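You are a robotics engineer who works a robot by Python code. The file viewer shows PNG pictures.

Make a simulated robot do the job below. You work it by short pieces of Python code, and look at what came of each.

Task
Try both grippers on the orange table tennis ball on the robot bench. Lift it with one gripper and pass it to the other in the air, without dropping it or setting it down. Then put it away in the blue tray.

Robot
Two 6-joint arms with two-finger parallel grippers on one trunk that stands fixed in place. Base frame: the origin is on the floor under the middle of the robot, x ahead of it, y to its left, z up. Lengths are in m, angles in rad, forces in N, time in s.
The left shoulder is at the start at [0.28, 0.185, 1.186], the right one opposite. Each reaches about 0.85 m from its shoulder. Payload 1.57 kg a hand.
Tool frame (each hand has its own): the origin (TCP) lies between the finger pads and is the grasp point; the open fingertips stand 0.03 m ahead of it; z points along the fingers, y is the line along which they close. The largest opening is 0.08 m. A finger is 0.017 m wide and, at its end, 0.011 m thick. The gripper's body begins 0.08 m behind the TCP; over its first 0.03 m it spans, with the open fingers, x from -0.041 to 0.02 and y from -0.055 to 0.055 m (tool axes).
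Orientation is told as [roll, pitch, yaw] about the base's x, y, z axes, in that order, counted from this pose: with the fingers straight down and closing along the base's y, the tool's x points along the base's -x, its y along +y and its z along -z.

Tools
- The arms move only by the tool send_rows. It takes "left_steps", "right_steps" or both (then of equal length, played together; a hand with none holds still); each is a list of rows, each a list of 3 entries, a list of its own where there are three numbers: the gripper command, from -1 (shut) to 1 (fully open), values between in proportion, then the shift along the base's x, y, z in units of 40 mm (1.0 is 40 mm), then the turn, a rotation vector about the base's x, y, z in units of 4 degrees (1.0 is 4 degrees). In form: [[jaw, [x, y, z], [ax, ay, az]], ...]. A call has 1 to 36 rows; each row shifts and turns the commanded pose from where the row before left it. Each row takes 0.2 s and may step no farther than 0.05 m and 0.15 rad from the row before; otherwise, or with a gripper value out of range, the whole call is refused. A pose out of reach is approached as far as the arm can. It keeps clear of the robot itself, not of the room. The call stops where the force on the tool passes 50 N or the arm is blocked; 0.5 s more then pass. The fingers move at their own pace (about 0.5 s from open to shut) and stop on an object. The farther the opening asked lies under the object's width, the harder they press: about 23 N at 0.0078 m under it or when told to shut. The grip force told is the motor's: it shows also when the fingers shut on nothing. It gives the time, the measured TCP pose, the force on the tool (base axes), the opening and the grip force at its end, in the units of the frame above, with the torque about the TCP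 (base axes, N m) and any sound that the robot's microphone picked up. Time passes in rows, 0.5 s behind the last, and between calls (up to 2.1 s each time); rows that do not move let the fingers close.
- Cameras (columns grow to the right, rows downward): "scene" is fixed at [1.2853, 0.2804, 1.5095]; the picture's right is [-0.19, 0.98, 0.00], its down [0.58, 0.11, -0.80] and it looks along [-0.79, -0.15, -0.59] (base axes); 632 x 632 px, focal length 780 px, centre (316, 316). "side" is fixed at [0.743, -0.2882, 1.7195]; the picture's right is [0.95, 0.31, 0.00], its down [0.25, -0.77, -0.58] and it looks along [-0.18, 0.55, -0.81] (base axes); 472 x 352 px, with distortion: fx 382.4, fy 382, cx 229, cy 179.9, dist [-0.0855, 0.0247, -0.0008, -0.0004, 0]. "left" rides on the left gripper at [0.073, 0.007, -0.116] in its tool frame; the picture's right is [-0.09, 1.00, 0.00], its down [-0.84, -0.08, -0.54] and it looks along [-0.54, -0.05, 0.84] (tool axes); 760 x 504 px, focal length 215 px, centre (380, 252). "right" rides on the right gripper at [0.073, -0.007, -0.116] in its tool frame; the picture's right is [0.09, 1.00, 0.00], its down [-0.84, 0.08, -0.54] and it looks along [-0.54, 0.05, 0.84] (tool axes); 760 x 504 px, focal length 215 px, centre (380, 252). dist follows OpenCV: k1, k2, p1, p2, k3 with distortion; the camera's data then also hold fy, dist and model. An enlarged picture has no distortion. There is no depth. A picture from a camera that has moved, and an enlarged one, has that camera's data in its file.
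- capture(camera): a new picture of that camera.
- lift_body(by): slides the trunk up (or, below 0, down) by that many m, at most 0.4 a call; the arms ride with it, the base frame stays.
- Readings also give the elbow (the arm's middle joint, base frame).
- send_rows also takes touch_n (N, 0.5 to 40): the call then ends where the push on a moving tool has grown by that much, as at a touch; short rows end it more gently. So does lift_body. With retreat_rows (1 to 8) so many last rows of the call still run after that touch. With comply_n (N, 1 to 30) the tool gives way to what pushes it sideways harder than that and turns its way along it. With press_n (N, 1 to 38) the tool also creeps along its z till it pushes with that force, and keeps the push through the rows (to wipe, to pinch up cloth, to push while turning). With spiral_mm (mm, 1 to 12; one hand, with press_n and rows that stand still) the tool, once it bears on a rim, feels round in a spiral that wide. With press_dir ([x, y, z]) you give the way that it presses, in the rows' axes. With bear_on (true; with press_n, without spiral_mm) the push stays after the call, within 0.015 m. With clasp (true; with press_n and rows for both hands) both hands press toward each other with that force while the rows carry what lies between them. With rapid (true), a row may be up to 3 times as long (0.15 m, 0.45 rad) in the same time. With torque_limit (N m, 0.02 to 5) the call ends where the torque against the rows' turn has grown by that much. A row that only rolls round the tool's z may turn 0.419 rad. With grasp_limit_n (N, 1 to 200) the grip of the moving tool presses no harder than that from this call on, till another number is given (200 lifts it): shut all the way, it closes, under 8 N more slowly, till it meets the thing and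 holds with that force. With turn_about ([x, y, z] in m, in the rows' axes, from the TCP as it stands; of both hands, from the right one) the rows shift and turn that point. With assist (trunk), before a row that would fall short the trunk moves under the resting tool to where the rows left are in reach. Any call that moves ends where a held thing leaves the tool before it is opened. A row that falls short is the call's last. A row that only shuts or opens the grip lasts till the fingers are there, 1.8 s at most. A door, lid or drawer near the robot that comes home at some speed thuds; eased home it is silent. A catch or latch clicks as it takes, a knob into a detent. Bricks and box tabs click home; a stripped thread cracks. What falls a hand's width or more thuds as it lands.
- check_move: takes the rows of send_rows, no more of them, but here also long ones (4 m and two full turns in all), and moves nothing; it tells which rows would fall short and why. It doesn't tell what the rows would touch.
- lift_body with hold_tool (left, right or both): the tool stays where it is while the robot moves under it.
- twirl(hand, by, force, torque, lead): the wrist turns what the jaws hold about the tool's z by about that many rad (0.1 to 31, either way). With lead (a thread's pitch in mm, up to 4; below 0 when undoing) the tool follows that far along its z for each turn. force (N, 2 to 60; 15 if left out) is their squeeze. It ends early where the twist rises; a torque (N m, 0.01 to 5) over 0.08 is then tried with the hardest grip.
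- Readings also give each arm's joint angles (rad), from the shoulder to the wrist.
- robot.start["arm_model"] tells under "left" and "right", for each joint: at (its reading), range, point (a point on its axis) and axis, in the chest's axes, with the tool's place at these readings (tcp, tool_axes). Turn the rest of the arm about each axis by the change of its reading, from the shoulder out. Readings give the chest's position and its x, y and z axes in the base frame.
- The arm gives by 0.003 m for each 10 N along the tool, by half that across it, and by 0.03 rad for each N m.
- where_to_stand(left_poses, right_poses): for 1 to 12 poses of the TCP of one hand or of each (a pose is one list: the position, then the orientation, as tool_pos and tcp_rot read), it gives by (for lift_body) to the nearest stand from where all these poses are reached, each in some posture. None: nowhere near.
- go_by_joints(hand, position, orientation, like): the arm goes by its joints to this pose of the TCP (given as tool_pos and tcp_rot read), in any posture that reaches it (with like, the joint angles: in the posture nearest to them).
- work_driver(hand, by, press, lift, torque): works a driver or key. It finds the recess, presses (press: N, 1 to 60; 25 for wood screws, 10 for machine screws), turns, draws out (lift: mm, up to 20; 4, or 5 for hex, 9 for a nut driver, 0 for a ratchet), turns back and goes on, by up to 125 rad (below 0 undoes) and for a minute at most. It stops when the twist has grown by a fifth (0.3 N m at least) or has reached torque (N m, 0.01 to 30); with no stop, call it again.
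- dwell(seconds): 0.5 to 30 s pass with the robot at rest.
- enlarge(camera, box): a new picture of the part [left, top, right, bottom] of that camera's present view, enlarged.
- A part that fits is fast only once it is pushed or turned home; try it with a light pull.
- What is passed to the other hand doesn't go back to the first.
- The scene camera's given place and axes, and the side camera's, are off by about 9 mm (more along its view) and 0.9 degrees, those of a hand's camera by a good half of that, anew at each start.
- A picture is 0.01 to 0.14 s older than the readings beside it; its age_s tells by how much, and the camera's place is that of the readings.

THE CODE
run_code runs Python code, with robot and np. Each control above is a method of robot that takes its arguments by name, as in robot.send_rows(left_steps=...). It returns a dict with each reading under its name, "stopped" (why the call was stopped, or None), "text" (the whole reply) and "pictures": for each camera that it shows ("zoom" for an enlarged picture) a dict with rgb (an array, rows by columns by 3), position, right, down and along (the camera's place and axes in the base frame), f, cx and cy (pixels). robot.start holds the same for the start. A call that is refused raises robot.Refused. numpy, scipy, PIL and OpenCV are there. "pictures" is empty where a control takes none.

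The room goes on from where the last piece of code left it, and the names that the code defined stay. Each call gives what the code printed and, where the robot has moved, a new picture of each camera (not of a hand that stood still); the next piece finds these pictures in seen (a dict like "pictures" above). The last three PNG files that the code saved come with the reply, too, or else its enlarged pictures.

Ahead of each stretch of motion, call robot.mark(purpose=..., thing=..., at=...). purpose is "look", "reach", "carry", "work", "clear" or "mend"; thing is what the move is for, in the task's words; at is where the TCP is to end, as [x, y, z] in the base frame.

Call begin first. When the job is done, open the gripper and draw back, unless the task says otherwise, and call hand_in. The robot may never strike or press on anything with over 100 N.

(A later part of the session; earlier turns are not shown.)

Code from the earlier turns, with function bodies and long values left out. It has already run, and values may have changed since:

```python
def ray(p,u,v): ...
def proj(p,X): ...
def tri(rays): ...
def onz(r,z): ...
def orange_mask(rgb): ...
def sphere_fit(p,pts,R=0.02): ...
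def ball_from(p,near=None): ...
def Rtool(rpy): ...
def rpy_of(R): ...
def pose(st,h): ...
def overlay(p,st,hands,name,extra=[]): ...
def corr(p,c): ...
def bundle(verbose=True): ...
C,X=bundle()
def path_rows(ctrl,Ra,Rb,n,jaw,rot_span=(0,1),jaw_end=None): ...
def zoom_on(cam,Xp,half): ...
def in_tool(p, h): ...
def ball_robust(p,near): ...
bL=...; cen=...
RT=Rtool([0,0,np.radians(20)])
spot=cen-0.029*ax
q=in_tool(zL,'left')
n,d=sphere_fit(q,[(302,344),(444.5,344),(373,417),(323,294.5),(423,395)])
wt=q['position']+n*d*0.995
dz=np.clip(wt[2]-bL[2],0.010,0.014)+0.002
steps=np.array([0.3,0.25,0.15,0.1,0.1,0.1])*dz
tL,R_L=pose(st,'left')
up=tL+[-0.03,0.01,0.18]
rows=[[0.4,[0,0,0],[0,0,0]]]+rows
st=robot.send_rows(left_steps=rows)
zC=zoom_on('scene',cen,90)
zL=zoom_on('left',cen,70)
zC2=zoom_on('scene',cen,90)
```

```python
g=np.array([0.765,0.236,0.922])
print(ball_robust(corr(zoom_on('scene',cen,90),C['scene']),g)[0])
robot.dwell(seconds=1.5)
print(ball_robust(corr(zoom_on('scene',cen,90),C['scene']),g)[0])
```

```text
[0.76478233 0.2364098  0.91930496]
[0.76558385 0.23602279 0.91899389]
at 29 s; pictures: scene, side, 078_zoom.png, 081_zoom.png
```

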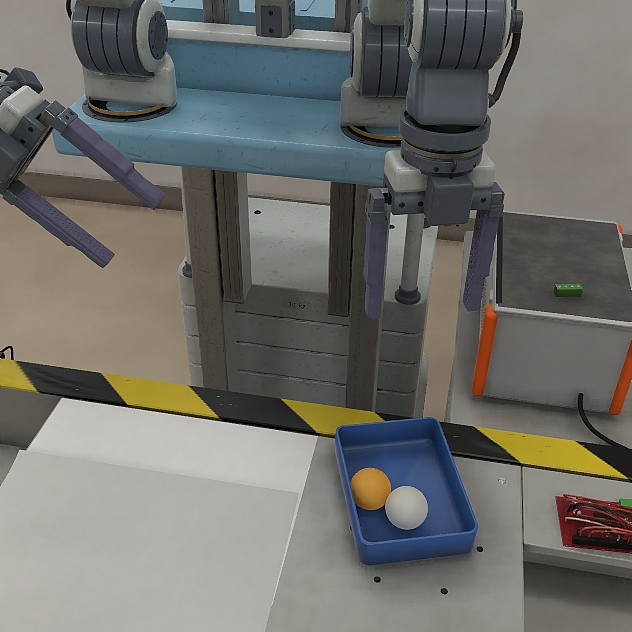

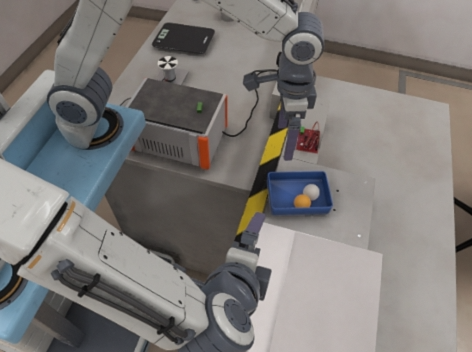

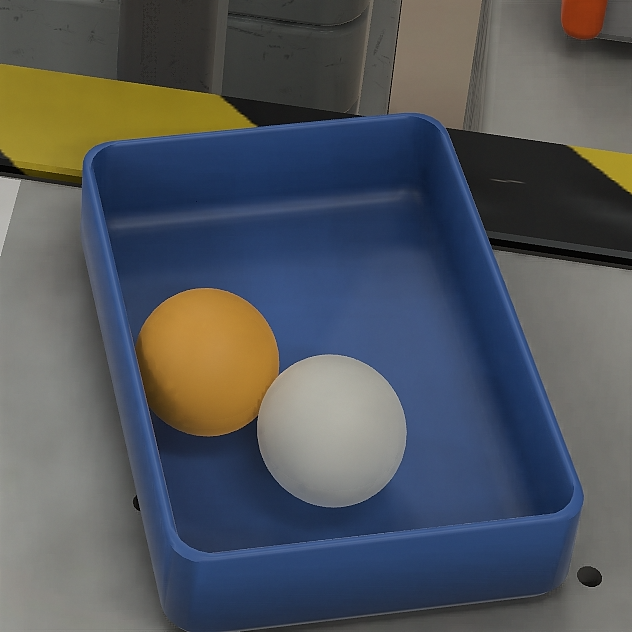

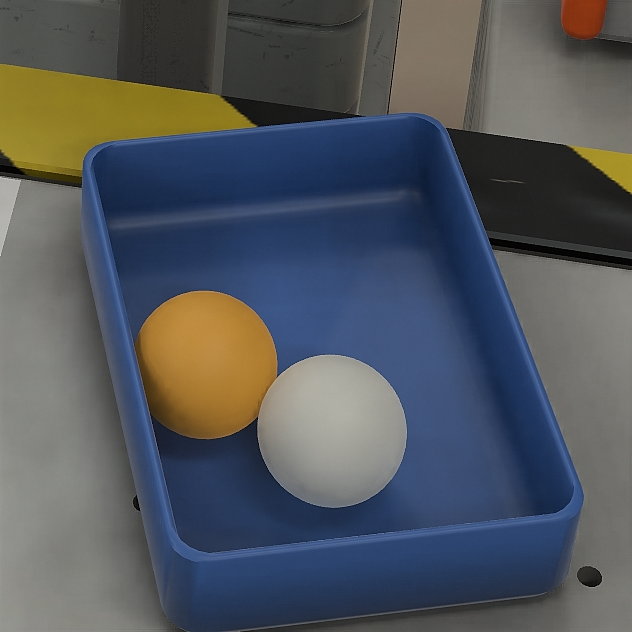

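Request:
hand_in()

```text
Handed in.
```

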